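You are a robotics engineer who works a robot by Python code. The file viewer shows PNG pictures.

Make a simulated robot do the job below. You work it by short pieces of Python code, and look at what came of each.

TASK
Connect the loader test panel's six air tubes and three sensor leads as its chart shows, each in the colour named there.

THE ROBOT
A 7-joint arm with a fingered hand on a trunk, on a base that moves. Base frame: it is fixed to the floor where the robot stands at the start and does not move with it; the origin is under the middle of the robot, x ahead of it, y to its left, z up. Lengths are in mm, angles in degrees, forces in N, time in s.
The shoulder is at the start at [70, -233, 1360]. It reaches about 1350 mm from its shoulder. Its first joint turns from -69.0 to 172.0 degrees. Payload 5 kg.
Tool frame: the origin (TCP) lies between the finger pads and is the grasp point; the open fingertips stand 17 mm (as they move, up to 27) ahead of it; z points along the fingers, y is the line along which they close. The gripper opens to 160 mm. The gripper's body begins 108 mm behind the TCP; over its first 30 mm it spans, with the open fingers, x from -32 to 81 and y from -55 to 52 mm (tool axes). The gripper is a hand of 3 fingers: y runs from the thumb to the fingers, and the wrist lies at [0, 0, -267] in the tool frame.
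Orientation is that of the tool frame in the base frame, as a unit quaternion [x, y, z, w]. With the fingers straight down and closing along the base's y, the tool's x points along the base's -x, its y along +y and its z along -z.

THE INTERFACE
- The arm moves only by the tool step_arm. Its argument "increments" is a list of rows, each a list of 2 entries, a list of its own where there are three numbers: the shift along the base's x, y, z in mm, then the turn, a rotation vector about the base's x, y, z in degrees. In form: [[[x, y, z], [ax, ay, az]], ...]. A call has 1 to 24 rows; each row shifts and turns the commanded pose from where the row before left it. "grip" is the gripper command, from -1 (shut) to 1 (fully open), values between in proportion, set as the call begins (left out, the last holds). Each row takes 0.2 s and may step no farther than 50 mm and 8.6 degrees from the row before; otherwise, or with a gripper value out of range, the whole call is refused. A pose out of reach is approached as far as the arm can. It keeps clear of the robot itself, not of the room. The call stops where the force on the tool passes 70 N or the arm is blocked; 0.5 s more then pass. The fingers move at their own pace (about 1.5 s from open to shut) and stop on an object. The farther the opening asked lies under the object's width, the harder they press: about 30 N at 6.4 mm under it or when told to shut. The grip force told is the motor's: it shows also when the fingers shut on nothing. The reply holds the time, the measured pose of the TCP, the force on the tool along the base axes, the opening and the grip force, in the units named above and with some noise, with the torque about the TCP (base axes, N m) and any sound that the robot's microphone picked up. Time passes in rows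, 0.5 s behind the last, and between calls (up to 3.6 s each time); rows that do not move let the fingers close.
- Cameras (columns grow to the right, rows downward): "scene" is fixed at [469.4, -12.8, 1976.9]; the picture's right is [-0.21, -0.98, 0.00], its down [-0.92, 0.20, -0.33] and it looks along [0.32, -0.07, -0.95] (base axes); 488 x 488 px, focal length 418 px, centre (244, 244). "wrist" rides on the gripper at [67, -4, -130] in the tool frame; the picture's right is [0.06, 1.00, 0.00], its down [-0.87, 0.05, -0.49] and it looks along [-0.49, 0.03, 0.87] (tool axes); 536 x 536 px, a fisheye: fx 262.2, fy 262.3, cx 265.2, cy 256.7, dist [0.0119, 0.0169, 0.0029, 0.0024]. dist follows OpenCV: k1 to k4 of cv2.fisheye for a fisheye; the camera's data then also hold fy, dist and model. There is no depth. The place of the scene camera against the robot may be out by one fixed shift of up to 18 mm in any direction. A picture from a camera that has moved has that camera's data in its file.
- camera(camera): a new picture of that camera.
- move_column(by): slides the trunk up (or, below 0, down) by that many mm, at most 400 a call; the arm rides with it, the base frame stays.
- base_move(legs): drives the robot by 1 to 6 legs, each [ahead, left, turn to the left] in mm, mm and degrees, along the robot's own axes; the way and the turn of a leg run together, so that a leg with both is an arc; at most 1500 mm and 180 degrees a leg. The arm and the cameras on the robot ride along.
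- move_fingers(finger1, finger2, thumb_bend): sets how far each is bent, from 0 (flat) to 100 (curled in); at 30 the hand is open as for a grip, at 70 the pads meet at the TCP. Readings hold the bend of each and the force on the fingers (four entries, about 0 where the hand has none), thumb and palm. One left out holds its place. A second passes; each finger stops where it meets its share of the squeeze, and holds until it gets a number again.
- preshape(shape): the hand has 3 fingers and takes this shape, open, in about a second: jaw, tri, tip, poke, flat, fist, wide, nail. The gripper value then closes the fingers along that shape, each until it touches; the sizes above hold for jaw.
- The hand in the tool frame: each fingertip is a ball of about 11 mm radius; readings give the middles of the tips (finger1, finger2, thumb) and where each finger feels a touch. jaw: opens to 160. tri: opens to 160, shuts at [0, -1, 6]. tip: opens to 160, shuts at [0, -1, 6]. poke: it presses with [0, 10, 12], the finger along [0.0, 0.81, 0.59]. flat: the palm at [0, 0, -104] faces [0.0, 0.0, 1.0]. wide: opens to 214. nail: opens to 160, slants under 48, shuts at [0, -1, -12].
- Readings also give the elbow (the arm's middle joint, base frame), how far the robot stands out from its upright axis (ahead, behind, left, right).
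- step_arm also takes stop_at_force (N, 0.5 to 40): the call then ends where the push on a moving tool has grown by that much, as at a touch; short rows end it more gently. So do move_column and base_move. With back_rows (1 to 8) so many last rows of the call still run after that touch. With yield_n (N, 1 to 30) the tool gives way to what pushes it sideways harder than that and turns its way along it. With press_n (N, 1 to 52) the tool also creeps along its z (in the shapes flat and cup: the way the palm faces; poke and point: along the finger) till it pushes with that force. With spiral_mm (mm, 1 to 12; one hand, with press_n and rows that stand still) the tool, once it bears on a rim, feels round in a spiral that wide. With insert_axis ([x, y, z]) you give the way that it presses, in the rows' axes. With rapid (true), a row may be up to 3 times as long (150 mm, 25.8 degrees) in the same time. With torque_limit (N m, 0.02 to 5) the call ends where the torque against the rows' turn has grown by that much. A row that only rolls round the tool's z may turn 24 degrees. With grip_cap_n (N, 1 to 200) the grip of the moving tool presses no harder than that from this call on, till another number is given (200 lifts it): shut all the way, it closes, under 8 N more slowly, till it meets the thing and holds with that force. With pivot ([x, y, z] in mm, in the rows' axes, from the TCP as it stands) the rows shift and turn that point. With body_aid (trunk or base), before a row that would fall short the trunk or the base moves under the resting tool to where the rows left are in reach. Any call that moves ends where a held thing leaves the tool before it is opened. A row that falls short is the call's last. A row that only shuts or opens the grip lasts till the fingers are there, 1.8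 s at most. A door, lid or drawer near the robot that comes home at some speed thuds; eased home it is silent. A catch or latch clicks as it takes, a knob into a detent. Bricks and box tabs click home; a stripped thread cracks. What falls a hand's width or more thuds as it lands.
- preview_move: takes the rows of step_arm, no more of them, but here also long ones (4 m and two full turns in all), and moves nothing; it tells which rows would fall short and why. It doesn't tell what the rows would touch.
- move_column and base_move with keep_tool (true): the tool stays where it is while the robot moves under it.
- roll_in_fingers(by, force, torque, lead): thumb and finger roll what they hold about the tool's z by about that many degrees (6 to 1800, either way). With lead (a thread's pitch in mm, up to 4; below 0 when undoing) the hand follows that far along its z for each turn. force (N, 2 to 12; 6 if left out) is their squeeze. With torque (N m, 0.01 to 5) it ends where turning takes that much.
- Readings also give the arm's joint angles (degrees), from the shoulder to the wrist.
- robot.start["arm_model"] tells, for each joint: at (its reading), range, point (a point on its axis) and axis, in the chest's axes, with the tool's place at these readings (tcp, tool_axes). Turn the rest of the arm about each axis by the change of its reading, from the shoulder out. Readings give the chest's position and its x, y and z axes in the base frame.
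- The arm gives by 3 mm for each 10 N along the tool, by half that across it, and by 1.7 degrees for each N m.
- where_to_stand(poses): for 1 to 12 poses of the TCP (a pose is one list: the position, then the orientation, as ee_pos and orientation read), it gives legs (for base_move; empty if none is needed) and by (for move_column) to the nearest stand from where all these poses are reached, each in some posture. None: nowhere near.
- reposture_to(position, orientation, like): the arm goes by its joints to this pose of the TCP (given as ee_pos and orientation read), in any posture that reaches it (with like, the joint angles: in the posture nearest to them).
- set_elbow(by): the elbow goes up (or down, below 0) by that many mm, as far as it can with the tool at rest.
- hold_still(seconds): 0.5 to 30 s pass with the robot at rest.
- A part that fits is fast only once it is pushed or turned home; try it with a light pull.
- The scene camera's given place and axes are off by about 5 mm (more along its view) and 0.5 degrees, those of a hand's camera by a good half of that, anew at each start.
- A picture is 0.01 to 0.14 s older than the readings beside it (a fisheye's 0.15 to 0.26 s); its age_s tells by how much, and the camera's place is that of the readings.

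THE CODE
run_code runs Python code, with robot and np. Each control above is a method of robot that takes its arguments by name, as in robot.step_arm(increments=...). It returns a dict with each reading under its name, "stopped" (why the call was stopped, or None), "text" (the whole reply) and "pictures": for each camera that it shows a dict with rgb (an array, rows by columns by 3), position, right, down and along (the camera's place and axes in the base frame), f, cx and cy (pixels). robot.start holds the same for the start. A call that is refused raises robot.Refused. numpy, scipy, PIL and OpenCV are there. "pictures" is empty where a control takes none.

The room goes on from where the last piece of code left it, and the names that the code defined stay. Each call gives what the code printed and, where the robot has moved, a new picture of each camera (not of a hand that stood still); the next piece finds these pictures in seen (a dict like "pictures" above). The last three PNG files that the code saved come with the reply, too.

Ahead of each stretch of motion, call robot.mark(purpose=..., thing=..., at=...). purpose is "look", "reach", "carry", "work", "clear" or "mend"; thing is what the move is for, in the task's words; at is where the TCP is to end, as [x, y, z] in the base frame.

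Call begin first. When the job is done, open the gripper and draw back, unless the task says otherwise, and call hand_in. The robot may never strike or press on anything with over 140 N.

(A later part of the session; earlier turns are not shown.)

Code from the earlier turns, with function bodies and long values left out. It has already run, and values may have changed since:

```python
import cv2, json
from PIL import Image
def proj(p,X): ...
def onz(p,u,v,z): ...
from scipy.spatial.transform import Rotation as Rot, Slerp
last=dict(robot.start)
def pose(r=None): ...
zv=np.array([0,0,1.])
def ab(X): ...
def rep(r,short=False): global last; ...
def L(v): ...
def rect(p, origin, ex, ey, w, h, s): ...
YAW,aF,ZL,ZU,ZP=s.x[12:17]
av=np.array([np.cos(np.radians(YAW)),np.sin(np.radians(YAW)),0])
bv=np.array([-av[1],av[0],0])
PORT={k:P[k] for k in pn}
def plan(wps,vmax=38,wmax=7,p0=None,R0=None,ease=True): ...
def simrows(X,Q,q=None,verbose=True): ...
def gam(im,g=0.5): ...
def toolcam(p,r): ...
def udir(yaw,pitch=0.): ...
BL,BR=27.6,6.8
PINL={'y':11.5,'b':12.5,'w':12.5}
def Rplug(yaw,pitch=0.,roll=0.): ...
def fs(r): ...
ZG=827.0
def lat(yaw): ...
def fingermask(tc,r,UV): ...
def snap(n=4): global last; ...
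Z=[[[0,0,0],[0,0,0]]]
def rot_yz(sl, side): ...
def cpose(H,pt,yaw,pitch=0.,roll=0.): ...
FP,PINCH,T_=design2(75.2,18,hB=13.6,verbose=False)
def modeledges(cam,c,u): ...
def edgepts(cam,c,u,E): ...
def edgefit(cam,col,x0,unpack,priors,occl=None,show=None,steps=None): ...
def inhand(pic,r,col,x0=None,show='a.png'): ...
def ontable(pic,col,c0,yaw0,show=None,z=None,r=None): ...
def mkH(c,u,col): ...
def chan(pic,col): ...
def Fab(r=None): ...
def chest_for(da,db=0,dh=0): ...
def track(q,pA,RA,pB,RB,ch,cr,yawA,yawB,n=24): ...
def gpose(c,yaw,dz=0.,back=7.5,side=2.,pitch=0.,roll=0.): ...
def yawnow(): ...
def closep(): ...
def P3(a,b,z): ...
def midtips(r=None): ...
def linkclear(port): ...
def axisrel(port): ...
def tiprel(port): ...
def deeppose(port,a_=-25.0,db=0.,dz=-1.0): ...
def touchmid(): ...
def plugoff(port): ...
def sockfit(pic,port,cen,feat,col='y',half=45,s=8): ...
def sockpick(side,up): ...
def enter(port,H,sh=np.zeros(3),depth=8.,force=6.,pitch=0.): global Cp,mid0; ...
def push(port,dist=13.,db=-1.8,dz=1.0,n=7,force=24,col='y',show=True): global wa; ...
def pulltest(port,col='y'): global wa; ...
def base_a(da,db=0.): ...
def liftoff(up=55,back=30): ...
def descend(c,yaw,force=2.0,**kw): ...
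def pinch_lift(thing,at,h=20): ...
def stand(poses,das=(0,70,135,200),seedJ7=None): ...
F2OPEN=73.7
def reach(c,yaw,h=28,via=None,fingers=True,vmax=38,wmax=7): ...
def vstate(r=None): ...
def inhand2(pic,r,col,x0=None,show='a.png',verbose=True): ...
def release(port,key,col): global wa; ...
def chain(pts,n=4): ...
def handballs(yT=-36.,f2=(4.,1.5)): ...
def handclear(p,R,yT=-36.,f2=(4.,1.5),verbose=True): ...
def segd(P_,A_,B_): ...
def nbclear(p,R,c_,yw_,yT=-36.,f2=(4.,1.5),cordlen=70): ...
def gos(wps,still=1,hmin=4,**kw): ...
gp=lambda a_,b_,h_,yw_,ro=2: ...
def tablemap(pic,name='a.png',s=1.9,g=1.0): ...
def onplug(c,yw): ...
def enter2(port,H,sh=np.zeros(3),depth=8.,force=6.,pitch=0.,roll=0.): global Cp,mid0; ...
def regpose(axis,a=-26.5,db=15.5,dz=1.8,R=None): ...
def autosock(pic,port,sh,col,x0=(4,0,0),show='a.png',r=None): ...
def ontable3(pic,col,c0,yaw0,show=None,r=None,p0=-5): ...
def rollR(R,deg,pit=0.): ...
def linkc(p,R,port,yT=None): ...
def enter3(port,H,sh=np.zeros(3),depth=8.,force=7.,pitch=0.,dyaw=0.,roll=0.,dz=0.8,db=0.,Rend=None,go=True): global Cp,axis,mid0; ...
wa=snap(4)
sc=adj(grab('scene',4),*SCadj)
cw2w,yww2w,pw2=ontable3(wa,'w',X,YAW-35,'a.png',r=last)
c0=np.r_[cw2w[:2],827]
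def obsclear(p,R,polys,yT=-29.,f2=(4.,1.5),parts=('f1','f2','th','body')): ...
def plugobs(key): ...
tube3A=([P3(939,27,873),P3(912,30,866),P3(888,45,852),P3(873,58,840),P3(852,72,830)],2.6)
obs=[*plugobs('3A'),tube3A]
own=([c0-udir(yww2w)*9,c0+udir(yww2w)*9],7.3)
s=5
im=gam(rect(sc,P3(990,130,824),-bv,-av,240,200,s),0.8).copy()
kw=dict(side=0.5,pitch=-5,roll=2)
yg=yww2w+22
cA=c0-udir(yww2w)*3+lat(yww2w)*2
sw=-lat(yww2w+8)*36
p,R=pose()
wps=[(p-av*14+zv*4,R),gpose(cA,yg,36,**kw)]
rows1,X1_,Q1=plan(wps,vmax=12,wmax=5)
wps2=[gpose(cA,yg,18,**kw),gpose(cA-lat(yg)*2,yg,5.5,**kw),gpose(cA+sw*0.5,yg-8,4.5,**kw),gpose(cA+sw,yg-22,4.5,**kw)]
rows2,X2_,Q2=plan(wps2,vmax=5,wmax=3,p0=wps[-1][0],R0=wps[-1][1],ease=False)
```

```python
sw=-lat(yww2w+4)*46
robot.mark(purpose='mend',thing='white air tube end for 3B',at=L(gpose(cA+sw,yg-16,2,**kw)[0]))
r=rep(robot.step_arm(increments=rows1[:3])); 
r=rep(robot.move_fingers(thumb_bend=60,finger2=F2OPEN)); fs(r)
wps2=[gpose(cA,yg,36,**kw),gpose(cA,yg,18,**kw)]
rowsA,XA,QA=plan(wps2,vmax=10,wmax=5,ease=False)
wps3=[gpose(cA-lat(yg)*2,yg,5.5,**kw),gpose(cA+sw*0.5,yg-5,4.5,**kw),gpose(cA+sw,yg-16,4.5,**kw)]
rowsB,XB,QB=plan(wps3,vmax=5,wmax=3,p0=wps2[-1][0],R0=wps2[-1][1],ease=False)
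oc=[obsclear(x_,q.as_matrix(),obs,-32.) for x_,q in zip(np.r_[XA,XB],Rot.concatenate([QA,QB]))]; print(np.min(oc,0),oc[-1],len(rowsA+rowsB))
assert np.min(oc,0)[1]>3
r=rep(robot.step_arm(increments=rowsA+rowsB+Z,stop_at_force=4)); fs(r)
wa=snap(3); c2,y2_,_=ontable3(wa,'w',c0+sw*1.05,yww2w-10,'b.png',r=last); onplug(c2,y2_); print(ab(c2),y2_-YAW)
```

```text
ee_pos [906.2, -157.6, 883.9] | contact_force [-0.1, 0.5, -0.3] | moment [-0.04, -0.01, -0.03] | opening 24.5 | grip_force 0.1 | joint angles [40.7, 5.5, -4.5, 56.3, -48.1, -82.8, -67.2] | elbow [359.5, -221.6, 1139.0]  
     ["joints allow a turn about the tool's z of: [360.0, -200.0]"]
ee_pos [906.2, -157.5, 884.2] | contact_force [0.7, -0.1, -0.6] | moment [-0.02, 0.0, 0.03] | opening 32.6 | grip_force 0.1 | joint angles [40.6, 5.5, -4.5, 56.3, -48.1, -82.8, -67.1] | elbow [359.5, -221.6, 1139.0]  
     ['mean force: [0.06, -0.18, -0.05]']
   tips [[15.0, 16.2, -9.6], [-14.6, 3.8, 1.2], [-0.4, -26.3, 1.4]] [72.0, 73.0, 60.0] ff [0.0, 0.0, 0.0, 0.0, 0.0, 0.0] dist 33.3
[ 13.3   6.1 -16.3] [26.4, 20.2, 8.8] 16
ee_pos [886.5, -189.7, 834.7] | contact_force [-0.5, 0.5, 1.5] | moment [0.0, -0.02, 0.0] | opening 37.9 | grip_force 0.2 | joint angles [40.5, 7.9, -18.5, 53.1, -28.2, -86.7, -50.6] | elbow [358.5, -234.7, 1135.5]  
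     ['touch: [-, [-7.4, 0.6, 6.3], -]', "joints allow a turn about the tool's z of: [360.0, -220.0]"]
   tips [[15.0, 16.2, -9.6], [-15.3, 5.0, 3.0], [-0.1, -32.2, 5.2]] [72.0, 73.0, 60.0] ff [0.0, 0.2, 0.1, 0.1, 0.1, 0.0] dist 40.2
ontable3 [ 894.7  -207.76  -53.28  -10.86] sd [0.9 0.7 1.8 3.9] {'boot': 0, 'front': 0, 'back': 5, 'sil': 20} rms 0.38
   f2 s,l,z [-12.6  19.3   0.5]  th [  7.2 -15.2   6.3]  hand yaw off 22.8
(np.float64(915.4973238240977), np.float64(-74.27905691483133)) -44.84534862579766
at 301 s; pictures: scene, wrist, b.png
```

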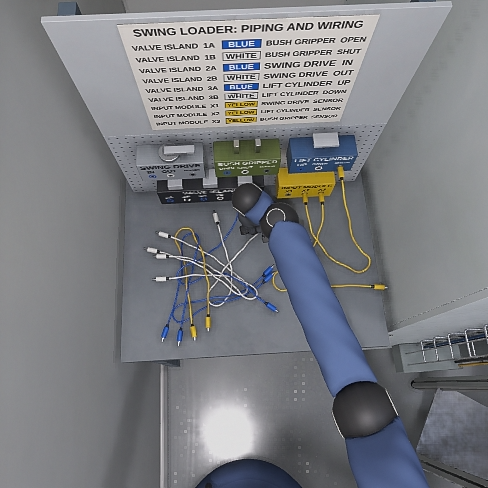

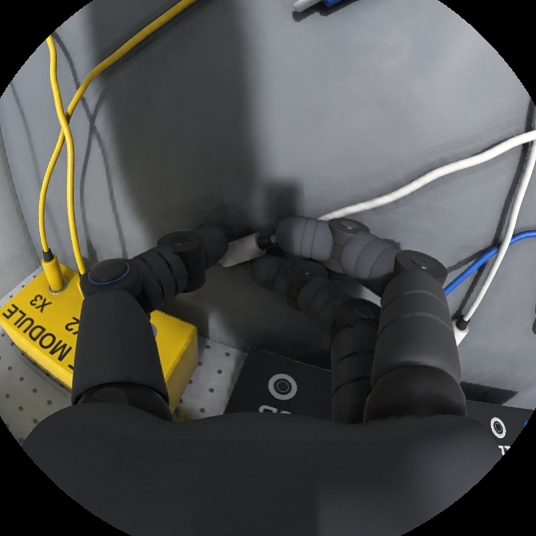

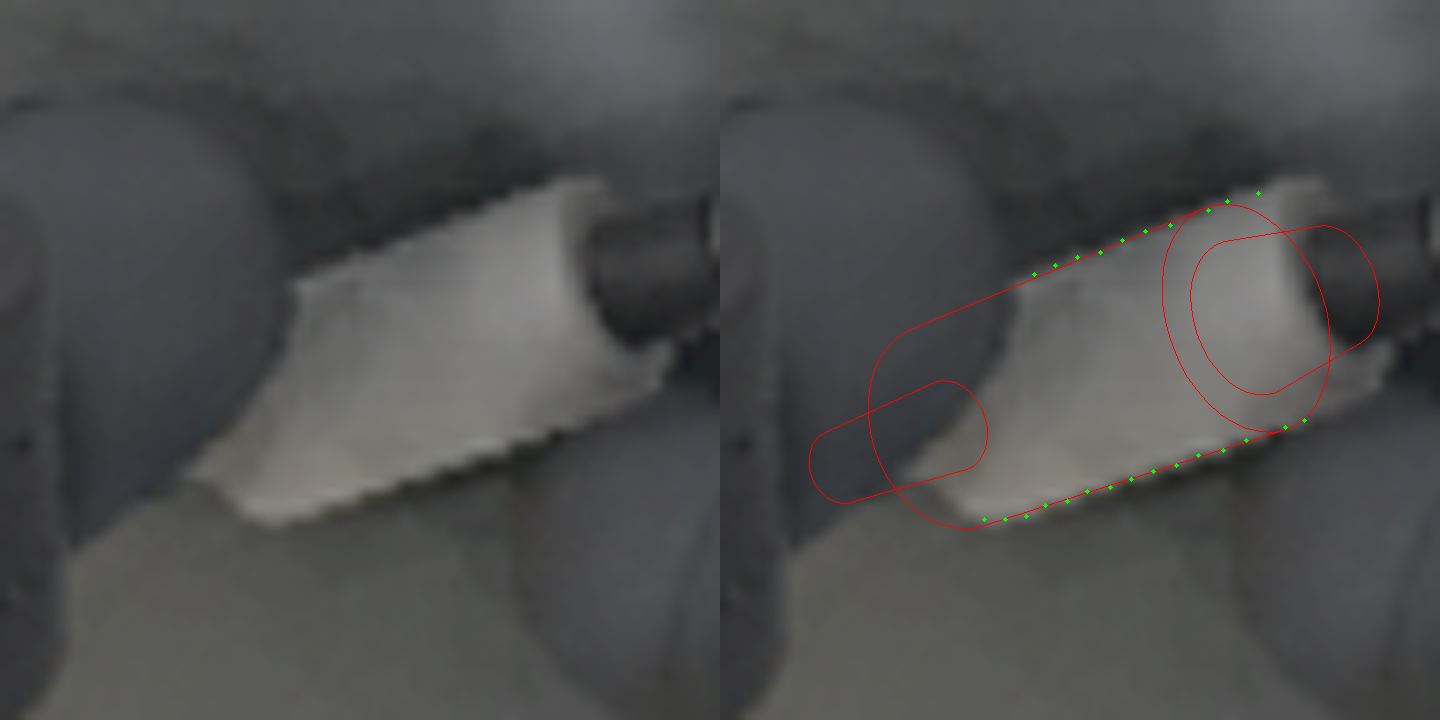

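```python
def ontableM(pic,col,c0,yaw0,show=None,r=None,ds=(0,-6,6),dl=(0,-4,4),dy=(0,)):
    def un(x):
        u=udir(x[2],x[3]); return np.r_[x[:2],ZG+0.3+abs(np.sin(np.radians(x[3])))*BL/2],u
    oc=None
    if r is not None:
        tc=toolcam(pic,r); oc=lambda UV:fingermask(tc,r,UV)
    pr=lambda x:[(x[2]-yaw0)/30,(x[3]+1)/3]; best=None
    for s_ in ds:
        for l_ in dl:
            for y_ in dy:
                cs=np.array(c0)+udir(yaw0)*s_+lat(yaw0)*l_
                x,cnt,rms,sd=edgefit(pic,col,np.r_[cs[:2],yaw0+y_,-1],un,pr,oc,None)
                sc_=sum(cnt.values())*max(0.0,1-rms/1.0)+(8 if cnt['boot']>8 else 0)
                if best is None or sc_>best[0]: best=(sc_,x)
    x,cnt,rms,sd=edgefit(pic,col,best[1],un,pr,oc,show)
    print('ontableM a,b %.1f %.1f heading %.1f pitch %.1f'%(*ab(un(x)[0]),x[2]-YAW,x[3]),cnt,'rms %.2f'%rms); return np.r_[x[:2],ZG],x[2]
c2,y2_=ontableM(wa,'w',c2-udir(y2_)*5,y2_,'b.png',r=last); onplug(c2,y2_)
for off in [2,6,10]:
    pg,Rg=gpose(c2,y2_+off,3,side=0.5,pitch=-4,roll=0); print(off,(pg-pose()[0]).round(1),obsclear(pg,Rg,obs,-32.),handclear(pg,Rg,-32.,(4.,1.5),False))
```

```text
ontableM a,b 914.5 -71.7 heading -48.9 pitch 1.2 {'boot': 16, 'front': 5, 'back': 1, 'sil': 21} rms 0.33
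   f2 s,l,z [-11.4  17.4   3.4]  th [ 10.8 -15.6   9.2]  hand yaw off 26.8
2 [1.7 5.2 0.4] [2.6, 0.4, -12.9] 15.3
6 [0.3 4.8 0.4] [5.8, 1.5, -8.1] 18.4
10 [-1.   4.3  0.4] [10.0, 4.4, -5.4] 21.9
at 301 s; pictures: b.png
```

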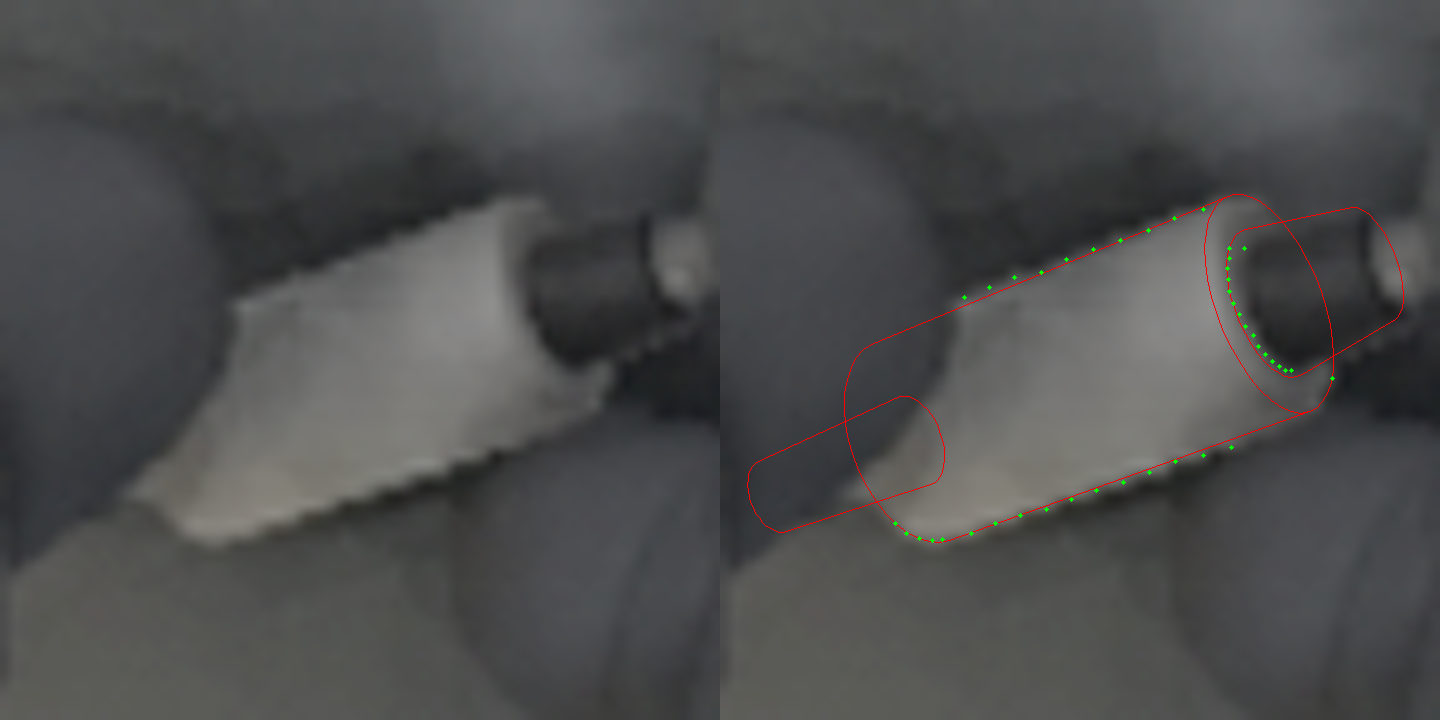

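```python
for d in [0,6,12]:
  for off in [0,4,8]:
    for rl in [0,-3]:
        pg,Rg=gpose(c2-lat(y2_+15)*d,y2_+off,3,side=0.5,pitch=-4,roll=rl); print(d,off,rl,obsclear(pg,Rg,obs,-32.,parts=('f2',)),obsclear(pg,Rg,obs,-32.,parts=('f1',)),{k:v[2] for k,v in nbclear(pg,Rg,c2,y2_,-32.).items()})
```

```text
0 0 0 [1.5, 0.5, 2.2] [15.7, 7.8, -14.3] {'f1': 5.3, 'f2': 2.1, 'th': 7.2}
0 0 -3 [-0.9, -1.5, -0.0] [15.2, 7.6, -16.6] {'f1': 3.3, 'f2': 1.4, 'th': 8.4}
0 4 0 [4.1, 0.7, 1.7] [22.6, 14.6, -10.6] {'f1': 5.3, 'f2': 2.1, 'th': 7.2}
0 4 -3 [1.7, -1.7, -0.8] [22.1, 14.4, -13.7] {'f1': 3.3, 'f2': 1.4, 'th': 8.4}
0 8 0 [7.8, 2.8, 1.8] [29.4, 21.5, -6.5] {'f1': 5.3, 'f2': 2.1, 'th': 7.2}
0 8 -3 [5.6, 0.4, -1.1] [29.0, 21.2, -8.7] {'f1': 3.3, 'f2': 1.4, 'th': 8.4}
6 0 0 [7.5, 6.0, 7.5] [19.2, 11.4, -9.5] {'f1': 5.3, 'f2': 2.1, 'th': 7.2}
6 0 -3 [5.1, 3.9, 5.3] [18.5, 10.9, -11.7] {'f1': 3.3, 'f2': 1.4, 'th': 8.4}
6 4 0 [9.9, 6.6, 7.1] [26.1, 18.2, -5.3] {'f1': 5.3, 'f2': 2.1, 'th': 7.2}
6 4 -3 [7.6, 4.2, 4.5] [25.5, 17.7, -7.8] {'f1': 3.3, 'f2': 1.4, 'th': 8.4}
6 8 0 [13.5, 8.7, 7.1] [33.0, 25.1, -1.7] {'f1': 5.3, 'f2': 2.1, 'th': 7.2}
6 8 -3 [11.2, 6.4, 4.3] [32.4, 24.6, -3.0] {'f1': 3.3, 'f2': 1.4, 'th': 8.4}
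12 0 0 [13.4, 11.6, 12.8] [23.2, 15.6, -3.9] {'f1': 5.3, 'f2': 2.1, 'th': 7.2}
12 0 -3 [11.1, 9.4, 10.6] [22.4, 14.9, -5.8] {'f1': 3.3, 'f2': 1.4, 'th': 8.4}
12 4 0 [15.8, 12.5, 12.4] [30.1, 22.4, 0.4] {'f1': 5.3, 'f2': 2.1, 'th': 7.2}
12 4 -3 [13.5, 10.2, 9.9] [29.3, 21.7, -1.9] {'f1': 3.3, 'f2': 1.4, 'th': 8.4}
12 8 0 [19.2, 14.7, 12.4] [37.0, 29.3, 3.8] {'f1': 5.3, 'f2': 2.1, 'th': 7.2}
12 8 -3 [17.0, 12.3, 9.7] [36.3, 28.6, 2.8] {'f1': 3.3, 'f2': 1.4, 'th': 8.4}
at 301 s; pictures: none, as the robot has not moved
```

```python
pg,Rg=gpose(c2-lat(y2_+15)*7,y2_+3,2.2,side=0.5,pitch=-5,roll=-1.5)
rows,X,Q=plan([(pg,Rg)],vmax=4,wmax=5,ease=False)
oc=[obsclear(x_,q.as_matrix(),obs,-32.) for x_,q in zip(X,Q)]; print(np.min(oc,0)); assert np.min(oc,0)[1]>2.5
r=rep(robot.step_arm(increments=rows+Z)); fs(r)
wa=snap(3); c3,y3_=ontableM(wa,'w',c2-lat(y2_+15)*7,y2_-2,'b.png',r=last); onplug(c3,y3_)
```

```text
[ 9.   6.3 -6.7]
ee_pos [882.0, -190.1, 834.0] | contact_force [-0.3, 1.0, 0.4] | moment [0.0, 0.0, -0.01] | opening 37.3 | grip_force 0.8 | joint angles [45.4, 4.9, -20.2, 43.1, -16.4, -92.6, -39.3] | elbow [391.8, -204.3, 1171.6]  
     ["joints allow a turn about the tool's z of: [290.0, -180.0]"]
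   tips [[14.9, 16.4, -10.2], [-14.8, 3.9, 2.7], [-0.1, -32.2, 5.2]] [72.0, 73.0, 60.0] ff [0.0, 0.1, 0.0, 0.0, 0.0, 0.0] dist 39.1
ontableM a,b 904.0 -73.8 heading -65.5 pitch 5.3 {'boot': 14, 'front': 6, 'back': 3, 'sil': 19} rms 0.45
   f2 s,l,z [-7.1 17.1  2.9]  th [ 10.4 -16.9  10.9]  hand yaw off 19.6
at 303 s; pictures: scene, wrist, b.png
```

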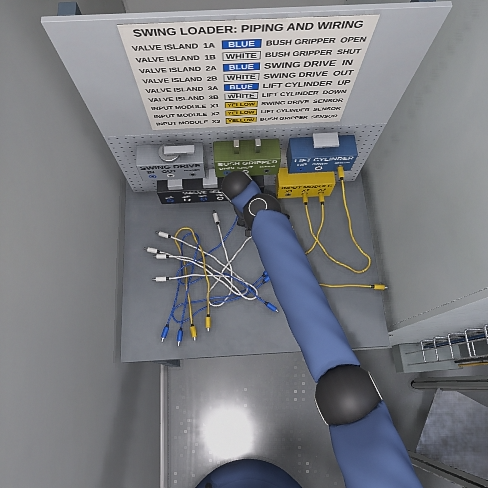

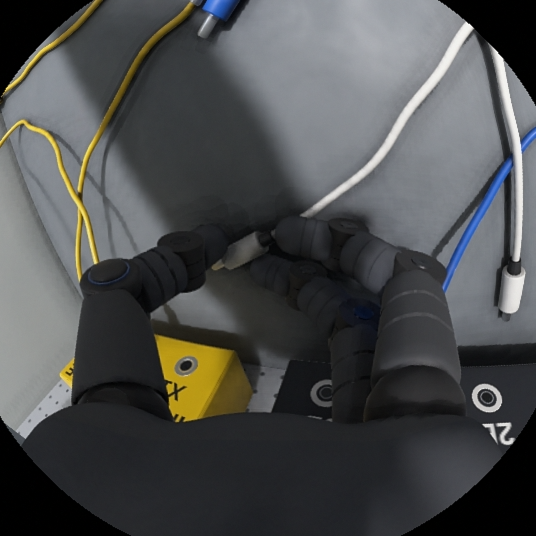

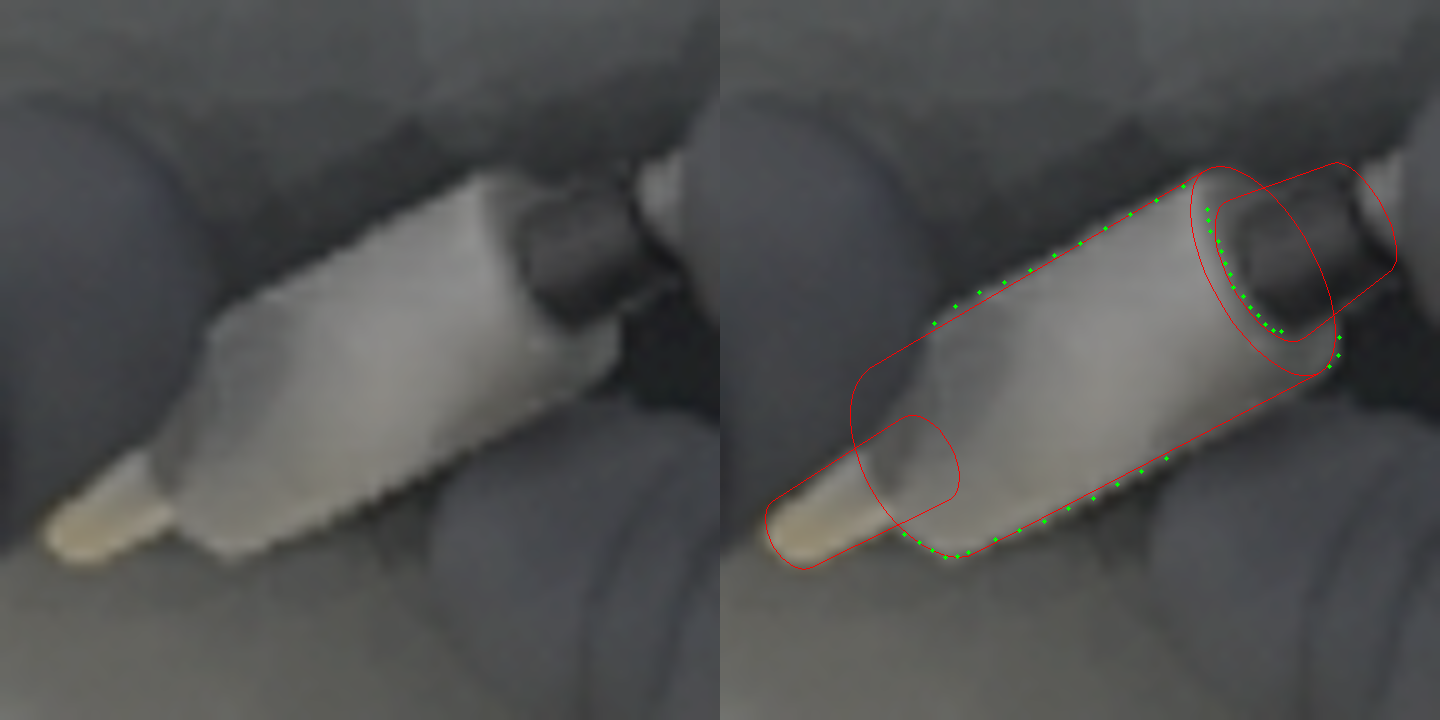

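```python
yh=yawnow()-1
p,R=pose(); pin=p+R@PINCH
Rn=Rplug(yh+1-4,-13,-1.5)@FP.T
pn=pin+lat(yh)*3.5+zv*2.5-Rn@PINCH
rows,X,Q=plan([(pn,Rn)],vmax=4,wmax=4,ease=False)
oc=[obsclear(x_,q.as_matrix(),obs,-32.) for x_,q in zip(X,Q)]; print(oc,[handclear(x_,q.as_matrix(),-32.,(4.,1.5),False) for x_,q in zip(X,Q)])
print({k:v[2] for k,v in nbclear(pn,Rn,c3,y3_,-32.).items()})
```

```text
[[9.9, 7.1, -5.9], [8.8, 7.4, -6.4], [8.5, 8.6, -7.2], [9.1, 5.2, -8.7]] [15.0, 5.3, -5.9, -16.9]
{'f1': 13.0, 'f2': 3.3, 'th': 8.7}
at 303 s; pictures: none, as the robot has not moved
```

```python
r=rep(robot.step_arm(increments=[[L(zv*4.5+lat(yh)*1),[0,0,0]],[L(zv*4.5+lat(yh)*1),[0,0,0]]]+Z)); fs(r)
wa=snap(3); c3,y3_=ontableM(wa,'w',c3,y3_+6,'b.png',r=last,dy=(-6,0,8)); onplug(c3,y3_)
for off in [0,4,8]:
    for h in [10,2]:
        pg,Rg=gpose(c3,y3_+off,h,side=0.5,pitch=-4,roll=-1); print(off,h,(pg-pose()[0]).round(1),obsclear(pg,Rg,obs,-32.),handclear(pg,Rg,-32.,(4.,1.5),False))
```

```text
ee_pos [885.1, -189.7, 842.2] | contact_force [-0.4, 0.3, 0.2] | moment [0.01, 0.02, 0.03] | opening 37.3 | grip_force 0.0 | joint angles [45.6, 4.9, -19.9, 43.8, -16.6, -93.5, -39.3] | elbow [393.1, -205.7, 1171.5]  
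     ["joints allow a turn about the tool's z of: [290.0, -180.0]"]
   tips [[14.9, 16.4, -10.2], [-14.8, 3.9, 2.7], [-0.1, -32.2, 5.2]] [72.0, 73.0, 60.0] ff [0.1, 0.1, 0.1, 0.1, 0.1, 0.1] dist 39.1
ontableM a,b 907.6 -74.3 heading -55.0 pitch 1.5 {'boot': 17, 'front': 12, 'back': 5, 'sil': 26} rms 0.31
   f2 s,l,z [-6.7 17.5 12.6]  th [  4.3 -19.1  20.7]  hand yaw off 9.1
0 10 [-0.2  3.6 -2. ] [6.0, 3.4, -9.3] 6.2
0 2 [ -0.2   3.6 -10. ] [4.6, 4.4, -13.6] 6.2
4 10 [-1.6  3.4 -2. ] [7.1, 5.4, -9.9] 13.7
4 2 [ -1.6   3.4 -10. ] [5.7, 3.8, -12.8] 13.7
8 10 [-3.  3. -2.] [9.5, 6.0, -9.3] 18.1
8 2 [ -3.   3. -10.] [8.3, 4.4, -8.5] 18.5
at 304 s; pictures: scene, wrist, b.png
```

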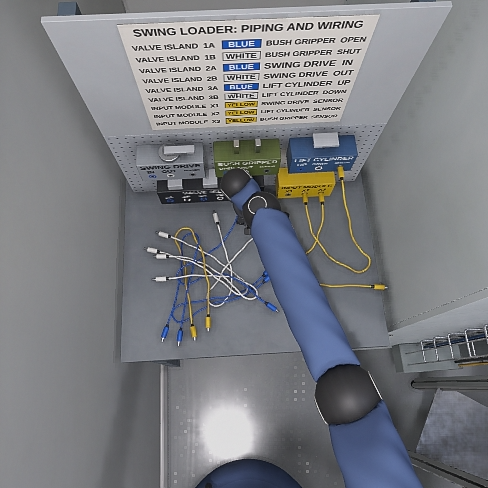

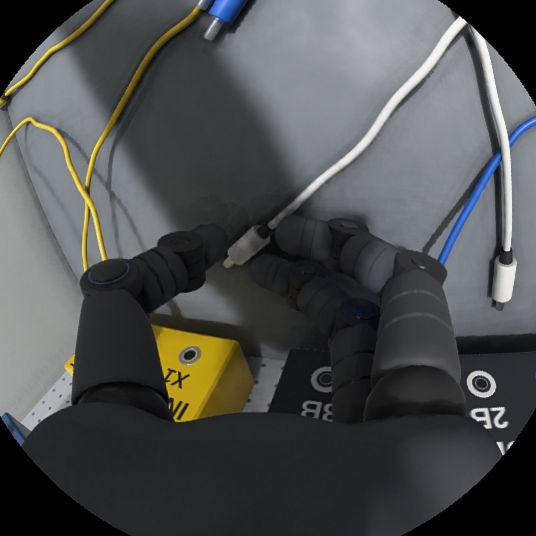

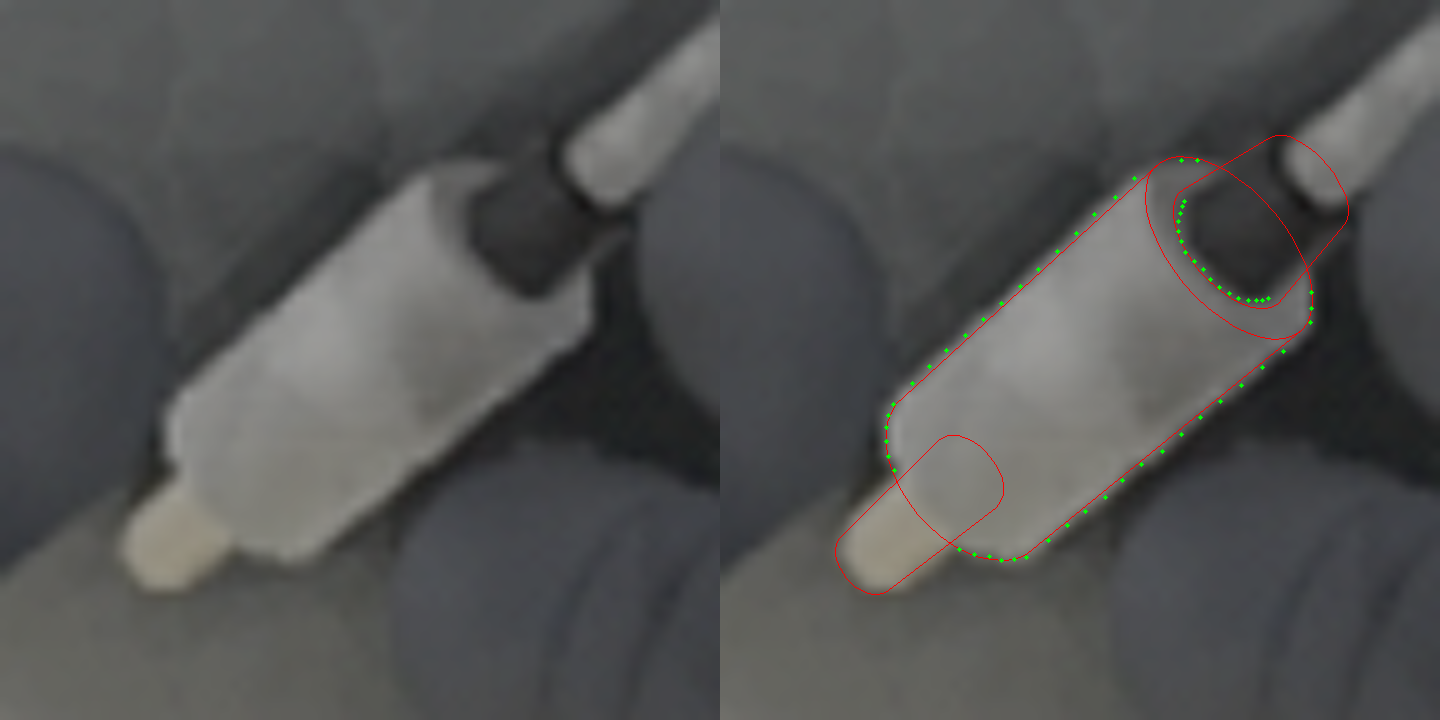

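```python
kw=dict(side=1.0,pitch=-4,roll=-1)
wps=[gpose(c3,y3_+1,9,**kw),gpose(c3,y3_+1,2.0,**kw)]
rows,X,Q=plan(wps,vmax=3.6,wmax=4,ease=False)
oc=[obsclear(x_,q.as_matrix(),obs,-32.) for x_,q in zip(X,Q)]; print(np.min(oc,0)); assert np.min(oc,0)[1]>2.5
r=rep(robot.step_arm(increments=rows+Z)); fs(r)
wa=snap(3); c3,y3_=ontableM(wa,'w',c3,y3_,'b.png',r=last); onplug(c3,y3_)
if abs(yawnow()-1-y3_)<7:
    r=rep(robot.move_fingers(thumb_bend=67,finger2=79)); fs(r); vstate()
    wa=snap(3); c,u,x=inhand2(wa,last,'w')
```

```text
[  4.3   4.3 -13.9]
ee_pos [885.8, -185.9, 832.2] | contact_force [-2.5, 0.5, 2.0] | moment [0.16, -0.04, 0.14] | opening 37.3 | grip_force 0.0 | joint angles [46.6, 3.9, -19.9, 40.4, -12.5, -92.6, -35.2] | elbow [398.1, -196.6, 1179.6]  
     ["joints allow a turn about the tool's z of: [270.0, -180.0]"]
   tips [[14.9, 16.4, -10.2], [-14.8, 3.9, 2.7], [-0.1, -32.2, 5.2]] [72.0, 73.0, 60.0] ff [0.0, 0.1, 0.1, 0.0, 0.0, 0.1] dist 39.1
ontableM a,b 906.3 -73.8 heading -54.8 pitch 0.7 {'boot': 17, 'front': 14, 'back': 6, 'sil': 26} rms 0.36
   f2 s,l,z [-7.1 19.2  3.8]  th [ -1.4 -18.8  11.2]  hand yaw off 1.1
ee_pos [886.2, -185.5, 832.1] | contact_force [-0.4, 0.7, 3.1] | moment [0.15, -0.12, 0.11] | opening 24.8 | grip_force 0.1 | joint angles [46.7, 3.9, -19.9, 40.2, -12.4, -92.5, -35.2] | elbow [399.7, -194.6, 1178.3]  
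     ['mean force: [-2.15, 0.28, 4.25]']
   tips [[14.9, 16.4, -10.2], [-15.3, -7.2, -8.3], [0.4, -18.4, 4.3]] [72.0, 79.0, 67.0] ff [0.0, 0.0, 0.1, 0.0, 0.0, 0.0] dist 23.0
   no touch on finger2
Traceback (most recent call last):
  File "code206", line 9, in <module>
    wa=snap(3); c,u,x=inhand2(wa,last,'w')
                      ~~~~~~~^^^^^^^^^^^^^
  File "code135", line 3, in inhand2
    t=r['touch']; tm=(np.array(t[1],float)+np.array(t[2],float))/2
      ~^^^^^^^^^
KeyError: 'touch'
at 307 s; pictures: scene, wrist, b.png
```

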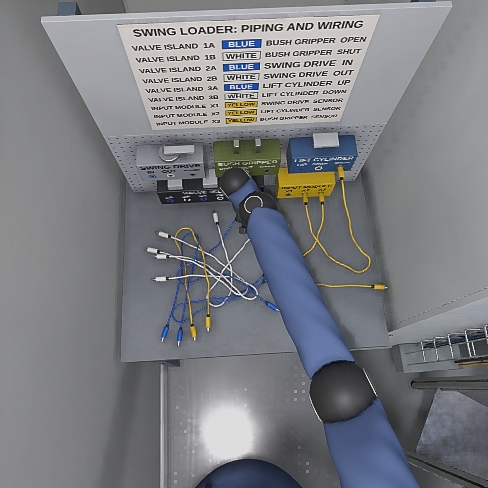

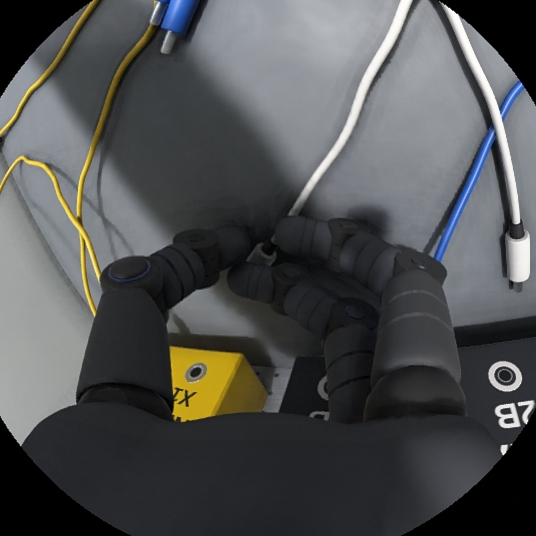

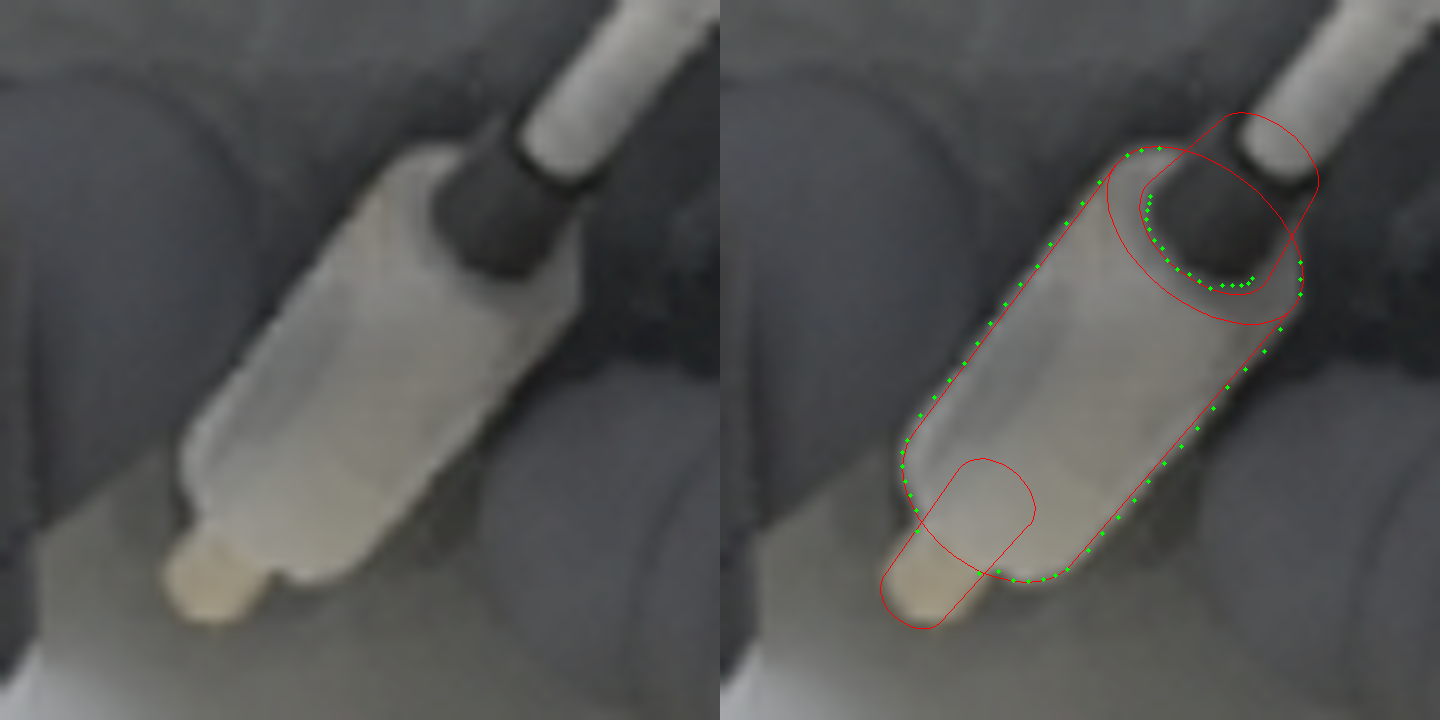

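```python
r=rep(robot.step_arm(increments=[[L(zv*5.5-bv*0.5),[0,0,0]]]*2)); 
r=rep(robot.move_fingers(thumb_bend=60,finger2=F2OPEN)); fs(r)
wa=snap(3); c3,y3_=ontableM(wa,'w',c3+lat(y3_)*2,y3_+3,'b.png',r=last,dy=(-6,0,8)); onplug(c3,y3_)
for off in [0,4,8]:
    for h in [10,1.5]:
        pg,Rg=gpose(c3,y3_+off,h,side=0,pitch=-4,roll=0); print(off,h,(pg-pose()[0]).round(1),obsclear(pg,Rg,obs,-32.,parts=('f2',)),obsclear(pg,Rg,obs,-32.,parts=('f1',)),handclear(pg,Rg,-32.,(4.,1.5),False))
```

```text
ee_pos [884.7, -187.8, 843.2] | contact_force [-1.7, 0.5, -0.5] | moment [0.0, -0.01, 0.1] | opening 23.9 | grip_force 0.0 | joint angles [46.4, 4.1, -19.5, 42.0, -12.7, -94.1, -35.2] | elbow [400.1, -198.2, 1177.7]  
     ["joints allow a turn about the tool's z of: [270.0, -180.0]"]
ee_pos [884.7, -187.5, 844.8] | contact_force [-0.3, -0.5, 4.4] | moment [-0.05, -0.02, 0.03] | opening 28.3 | grip_force 2.1 | joint angles [46.4, 4.1, -19.5, 42.1, -12.7, -94.2, -35.1] | elbow [397.2, -198.4, 1178.7]  
     ['mean force: [-0.85, -0.26, 1.13]', 'touch: [-, [-9.3, 3.8, 12.3], -]']
   tips [[14.9, 16.4, -10.2], [-15.1, 3.4, 2.4], [-0.4, -22.7, -2.0]] [72.0, 73.0, 60.0] ff [0.0, 4.7, 0.1, 0.1, 0.0, 0.1] dist 30.3
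ontableM a,b 910.6 -69.4 heading -72.1 pitch -1.8 {'boot': 13, 'front': 0, 'back': 0, 'sil': 3} rms 0.57
   f2 s,l,z [-6.7 11.  17. ]  th [  0.9 -16.2  27.9]  hand yaw off 18.4
0 10 [ 7.9  6.3 -5.5] [11.7, 17.8, 23.6] [-16.8, -14.5, -7.5] -24.1
0 1.5 [  7.9   6.3 -14. ] [10.3, 16.5, 22.2] [-14.2, -11.6, -6.5] -24.1
4 10 [ 6.5  6.4 -5.5] [8.5, 13.1, 18.4] [-12.8, -16.4, -13.5] -17.0
4 1.5 [  6.5   6.4 -14. ] [6.9, 11.6, 16.8] [-11.0, -12.6, -11.4] -17.0
8 10 [ 5.   6.5 -5.5] [5.6, 9.1, 13.5] [-6.4, -14.1, -13.5] -9.8
8 1.5 [  5.    6.5 -14. ] [3.8, 7.3, 11.7] [-5.3, -11.3, -13.4] -9.8
at 309 s; pictures: scene, wrist, b.png
```

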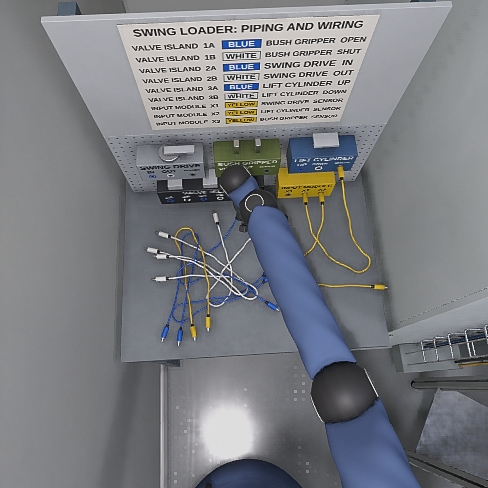

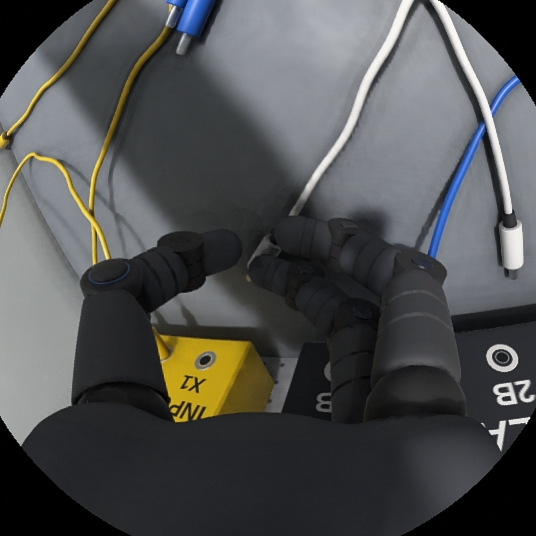

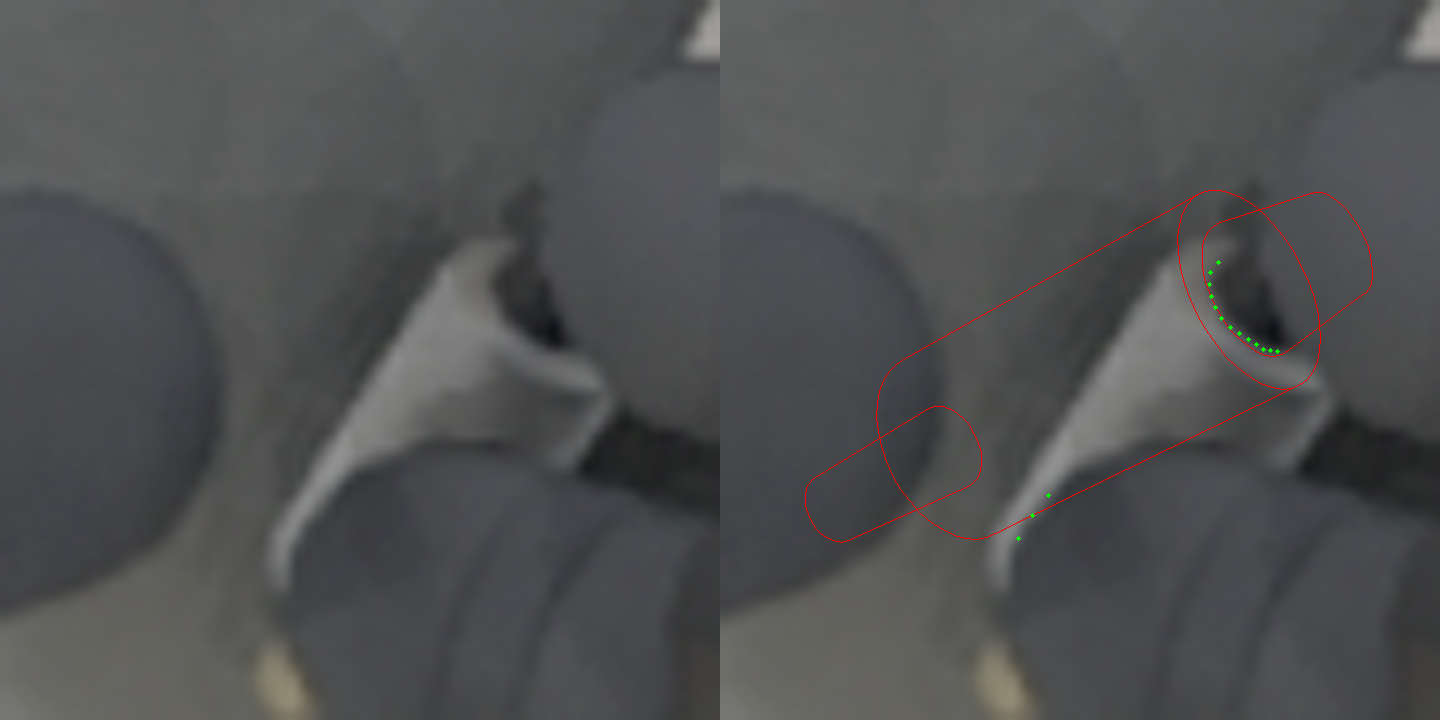

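```python
p,R=pose(); yh=yawnow()-1; pin=p+R@PINCH
Rn=Rplug(yh+1+8,-3,0)@FP.T; pn=pin+lat(yh)*5+zv*5.5-Rn@PINCH
print(obsclear(p,R,obs,-32.),obsclear(pn,Rn,obs,-32.),handclear(pn,Rn,-32.,(4.,1.5),False))
rows=[[[0,0,4],[0,0,0]]]+plan([(pn,Rn)],vmax=4,wmax=4,p0=p+zv*2.4,R0=R,ease=False)[0]
assert obsclear(pn,Rn,obs,-32.)[1]>-1
r=rep(robot.step_arm(increments=rows+Z,stop_at_force=6)); fs(r)
wa=snap(3); c3,y3_=ontableM(wa,'w',P3(913,-68,827),YAW-47,'b.png',r=last,dy=(-6,0,8)); onplug(c3,y3_)
for off in [0,4,8]:
    for h in [10,1.5]:
        pg,Rg=gpose(c3,y3_+off,h,side=0,pitch=-4,roll=0); print(off,h,(pg-pose()[0]).round(1),obsclear(pg,Rg,obs,-32.,parts=('f2',)),obsclear(pg,Rg,obs,-32.,parts=('f1',)),handclear(pg,Rg,-32.,(4.,1.5),False))
```

```text
[8.5, 3.4, -11.8] [6.1, 4.2, -12.1] 12.5
ee_pos [886.1, -185.4, 849.1] | contact_force [0.4, 0.2, -0.3] | moment [-0.03, 0.01, 0.01] | opening 37.9 | grip_force 0.1 | joint angles [44.5, 5.4, -21.1, 46.9, -16.2, -93.5, -37.8] | elbow [384.0, -209.1, 1164.4]  
     ["joints allow a turn about the tool's z of: [300.0, -190.0]"]
   tips [[14.9, 16.4, -10.2], [-14.8, 1.7, 2.0], [0.1, -31.8, 5.2]] [72.0, 74.0, 60.0] ff [0.1, 0.0, 0.1, 0.0, 0.0, 0.1] dist 36.8
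ontableM a,b 917.1 -62.9 heading -46.8 pitch 0.6 {'boot': 13, 'front': 6, 'back': 3, 'sil': 18} rms 0.24
   f2 s,l,z [-4.6  6.4 21.3]  th [ -0.5 -29.7  27. ]  hand yaw off 0.7
0 10 [ 5.6  7.4 -8.6] [-3.0, -5.1, -4.0] [17.9, 10.3, -9.9] 11.2
0 1.5 [  5.6   7.4 -17.1] [-4.9, -8.5, -7.0] [18.3, 10.9, -11.7] 12.7
4 10 [ 4.3  6.9 -8.6] [0.4, -4.3, -4.8] [24.5, 16.7, -14.7] 14.5
4 1.5 [  4.3   6.9 -17.1] [-0.6, -6.7, -7.0] [24.9, 17.2, -12.0] 15.8
8 10 [ 2.9  6.4 -8.6] [4.7, -1.4, -5.1] [31.1, 23.2, -15.4] 18.1
8 1.5 [  2.9   6.4 -17.1] [4.4, -2.6, -6.5] [31.4, 23.6, -10.6] 19.3
at 310 s; pictures: scene, wrist, b.png
```

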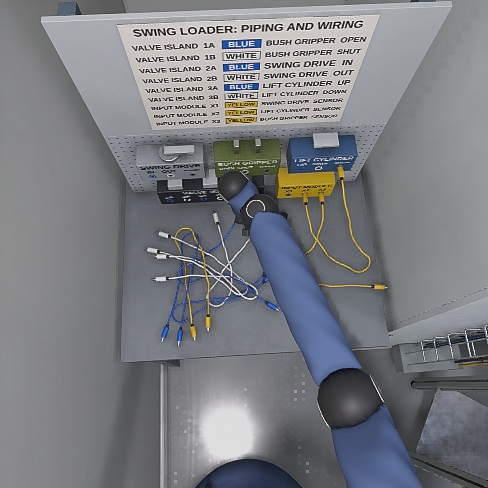

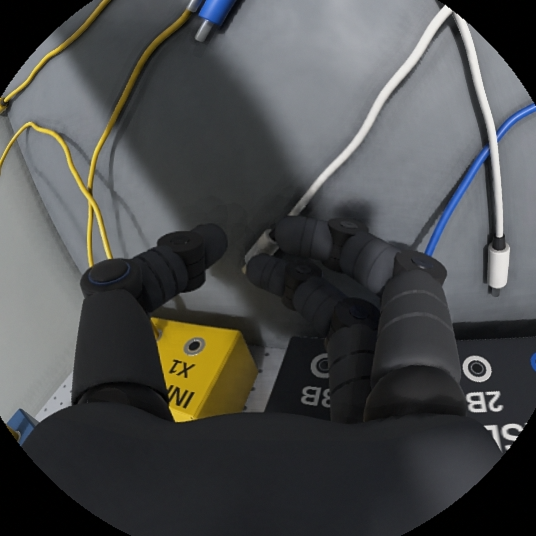

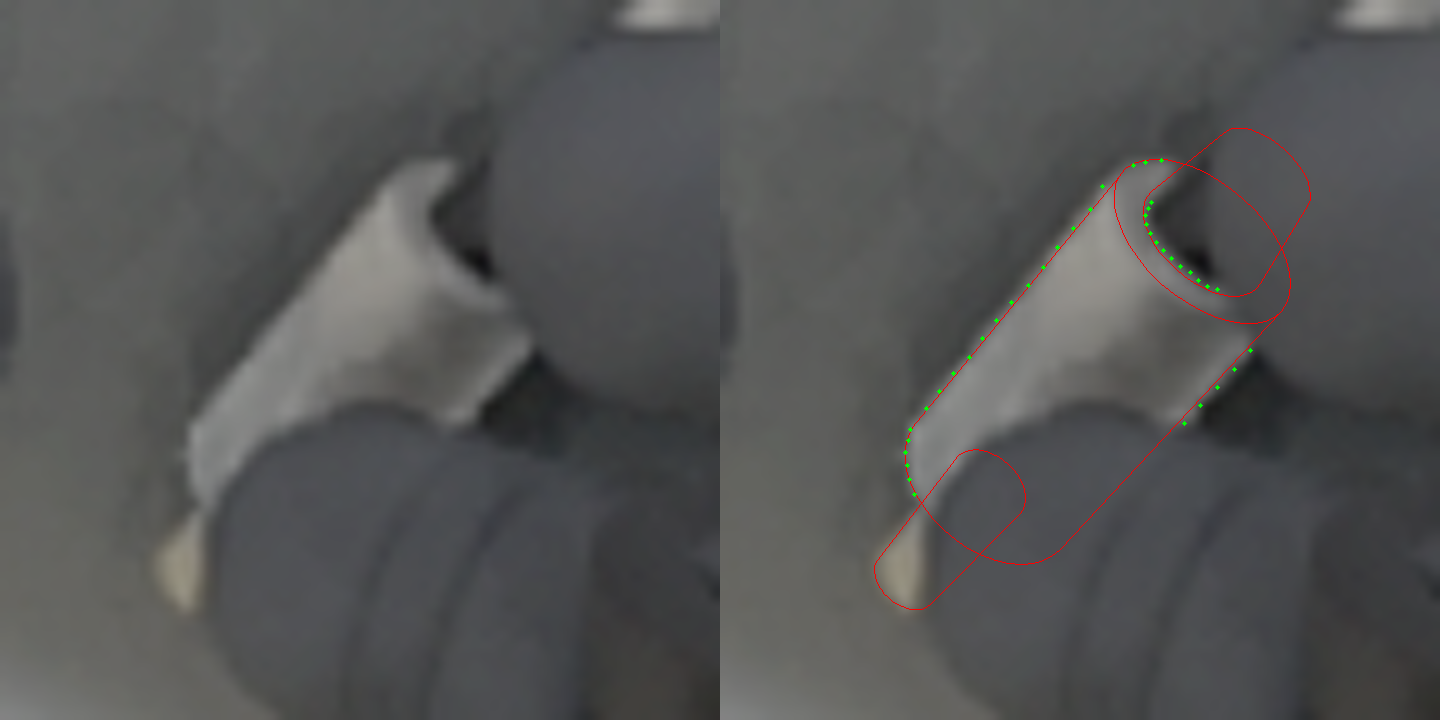

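```python
kw=dict(side=0.5,pitch=-4,roll=1)
cA=c3-udir(y3_)*3
def arc(d): return cA-lat(y3_-0.15*d)*d
wps=[gpose(cA,y3_+14,17,**kw),gpose(arc(1),y3_+14,6.8,**kw),gpose(arc(22),y3_+4,6.5,**kw),gpose(arc(46),y3_-13,6.5,**kw)]
rows,X,Q=plan(wps,vmax=5,wmax=4,ease=False)
f2n=tuple(last['fingertips'][1][1:])
for x_,q in zip(X,Q): print(obsclear(x_,q.as_matrix(),obs,-32.),handclear(x_,q.as_matrix(),-32.,(4.,1.5),False), {k:v[::2] for k,v in nbclear(x_,q.as_matrix(),c3,y3_,-32.,f2n).items()})
simrows(X,Q); print(robot.preview_move(increments=rows)['text'][:50])
```

```text
[5.9, 3.1, -13.3] 14.5 {'f1': (22.0, 20.1), 'f2': (4.3, 18.1), 'th': (22.1, 23.1)}
[6.0, 1.1, -10.6] 17.2 {'f1': (24.6, 20.4), 'f2': (3.7, 17.9), 'th': (19.7, 22.8)}
[7.7, 1.4, -7.6] 19.9 {'f1': (26.5, 20.4), 'f2': (3.4, 17.6), 'th': (17.6, 22.2)}
[10.6, 3.5, -4.7] 22.7 {'f1': (27.6, 20.2), 'f2': (3.3, 17.0), 'th': (15.7, 21.4)}
[13.4, 6.0, -2.8] 24.9 {'f1': (27.6, 19.6), 'f2': (2.8, 16.1), 'th': (14.1, 20.3)}
[13.6, 6.1, -5.7] 26.2 {'f1': (25.2, 14.5), 'f2': (-1.6, 11.0), 'th': (10.6, 15.2)}
[14.5, 7.3, -7.5] 28.0 {'f1': (23.3, 9.9), 'f2': (-4.0, 6.3), 'th': (8.2, 10.6)}
[14.3, 7.2, -7.9] 28.0 {'f1': (23.2, 9.6), 'f2': (-5.5, 6.1), 'th': (10.4, 10.3)}
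[16.1, 9.5, -6.1] 29.5 {'f1': (23.1, 9.5), 'f2': (-5.8, 6.0), 'th': (15.1, 10.2)}
[19.4, 13.0, -3.1] 31.8 {'f1': (23.5, 9.5), 'f2': (-7.3, 5.9), 'th': (20.9, 10.1)}
[22.3, 16.1, -0.3] 34.0 {'f1': (24.4, 9.5), 'f2': (-5.6, 5.9), 'th': (26.4, 10.1)}
[23.8, 18.2, 1.0] 35.0 {'f1': (25.0, 9.5), 'f2': (-2.7, 5.9), 'th': (31.2, 10.1)}
[25.7, 20.7, 2.4] 36.0 {'f1': (25.8, 9.5), 'f2': (-0.8, 5.9), 'th': (35.8, 10.1)}
[27.9, 23.5, 4.0] 37.1 {'f1': (26.5, 9.5), 'f2': (1.2, 5.9), 'th': (40.3, 10.1)}
[30.5, 26.6, 5.9] 36.2 {'f1': (26.6, 9.5), 'f2': (3.0, 5.9), 'th': (44.7, 10.1)}
[33.4, 28.7, 7.9] 34.0 {'f1': (26.4, 9.5), 'f2': (4.3, 5.9), 'th': (48.9, 10.1)}
sim end q [ 42.   5. -17.  49. -11. -97. -32.] min margin 18 min clear 19 rows 15
every row is in reach
fingertips at the last pose,
at 310 s; pictures: scene, wrist
```

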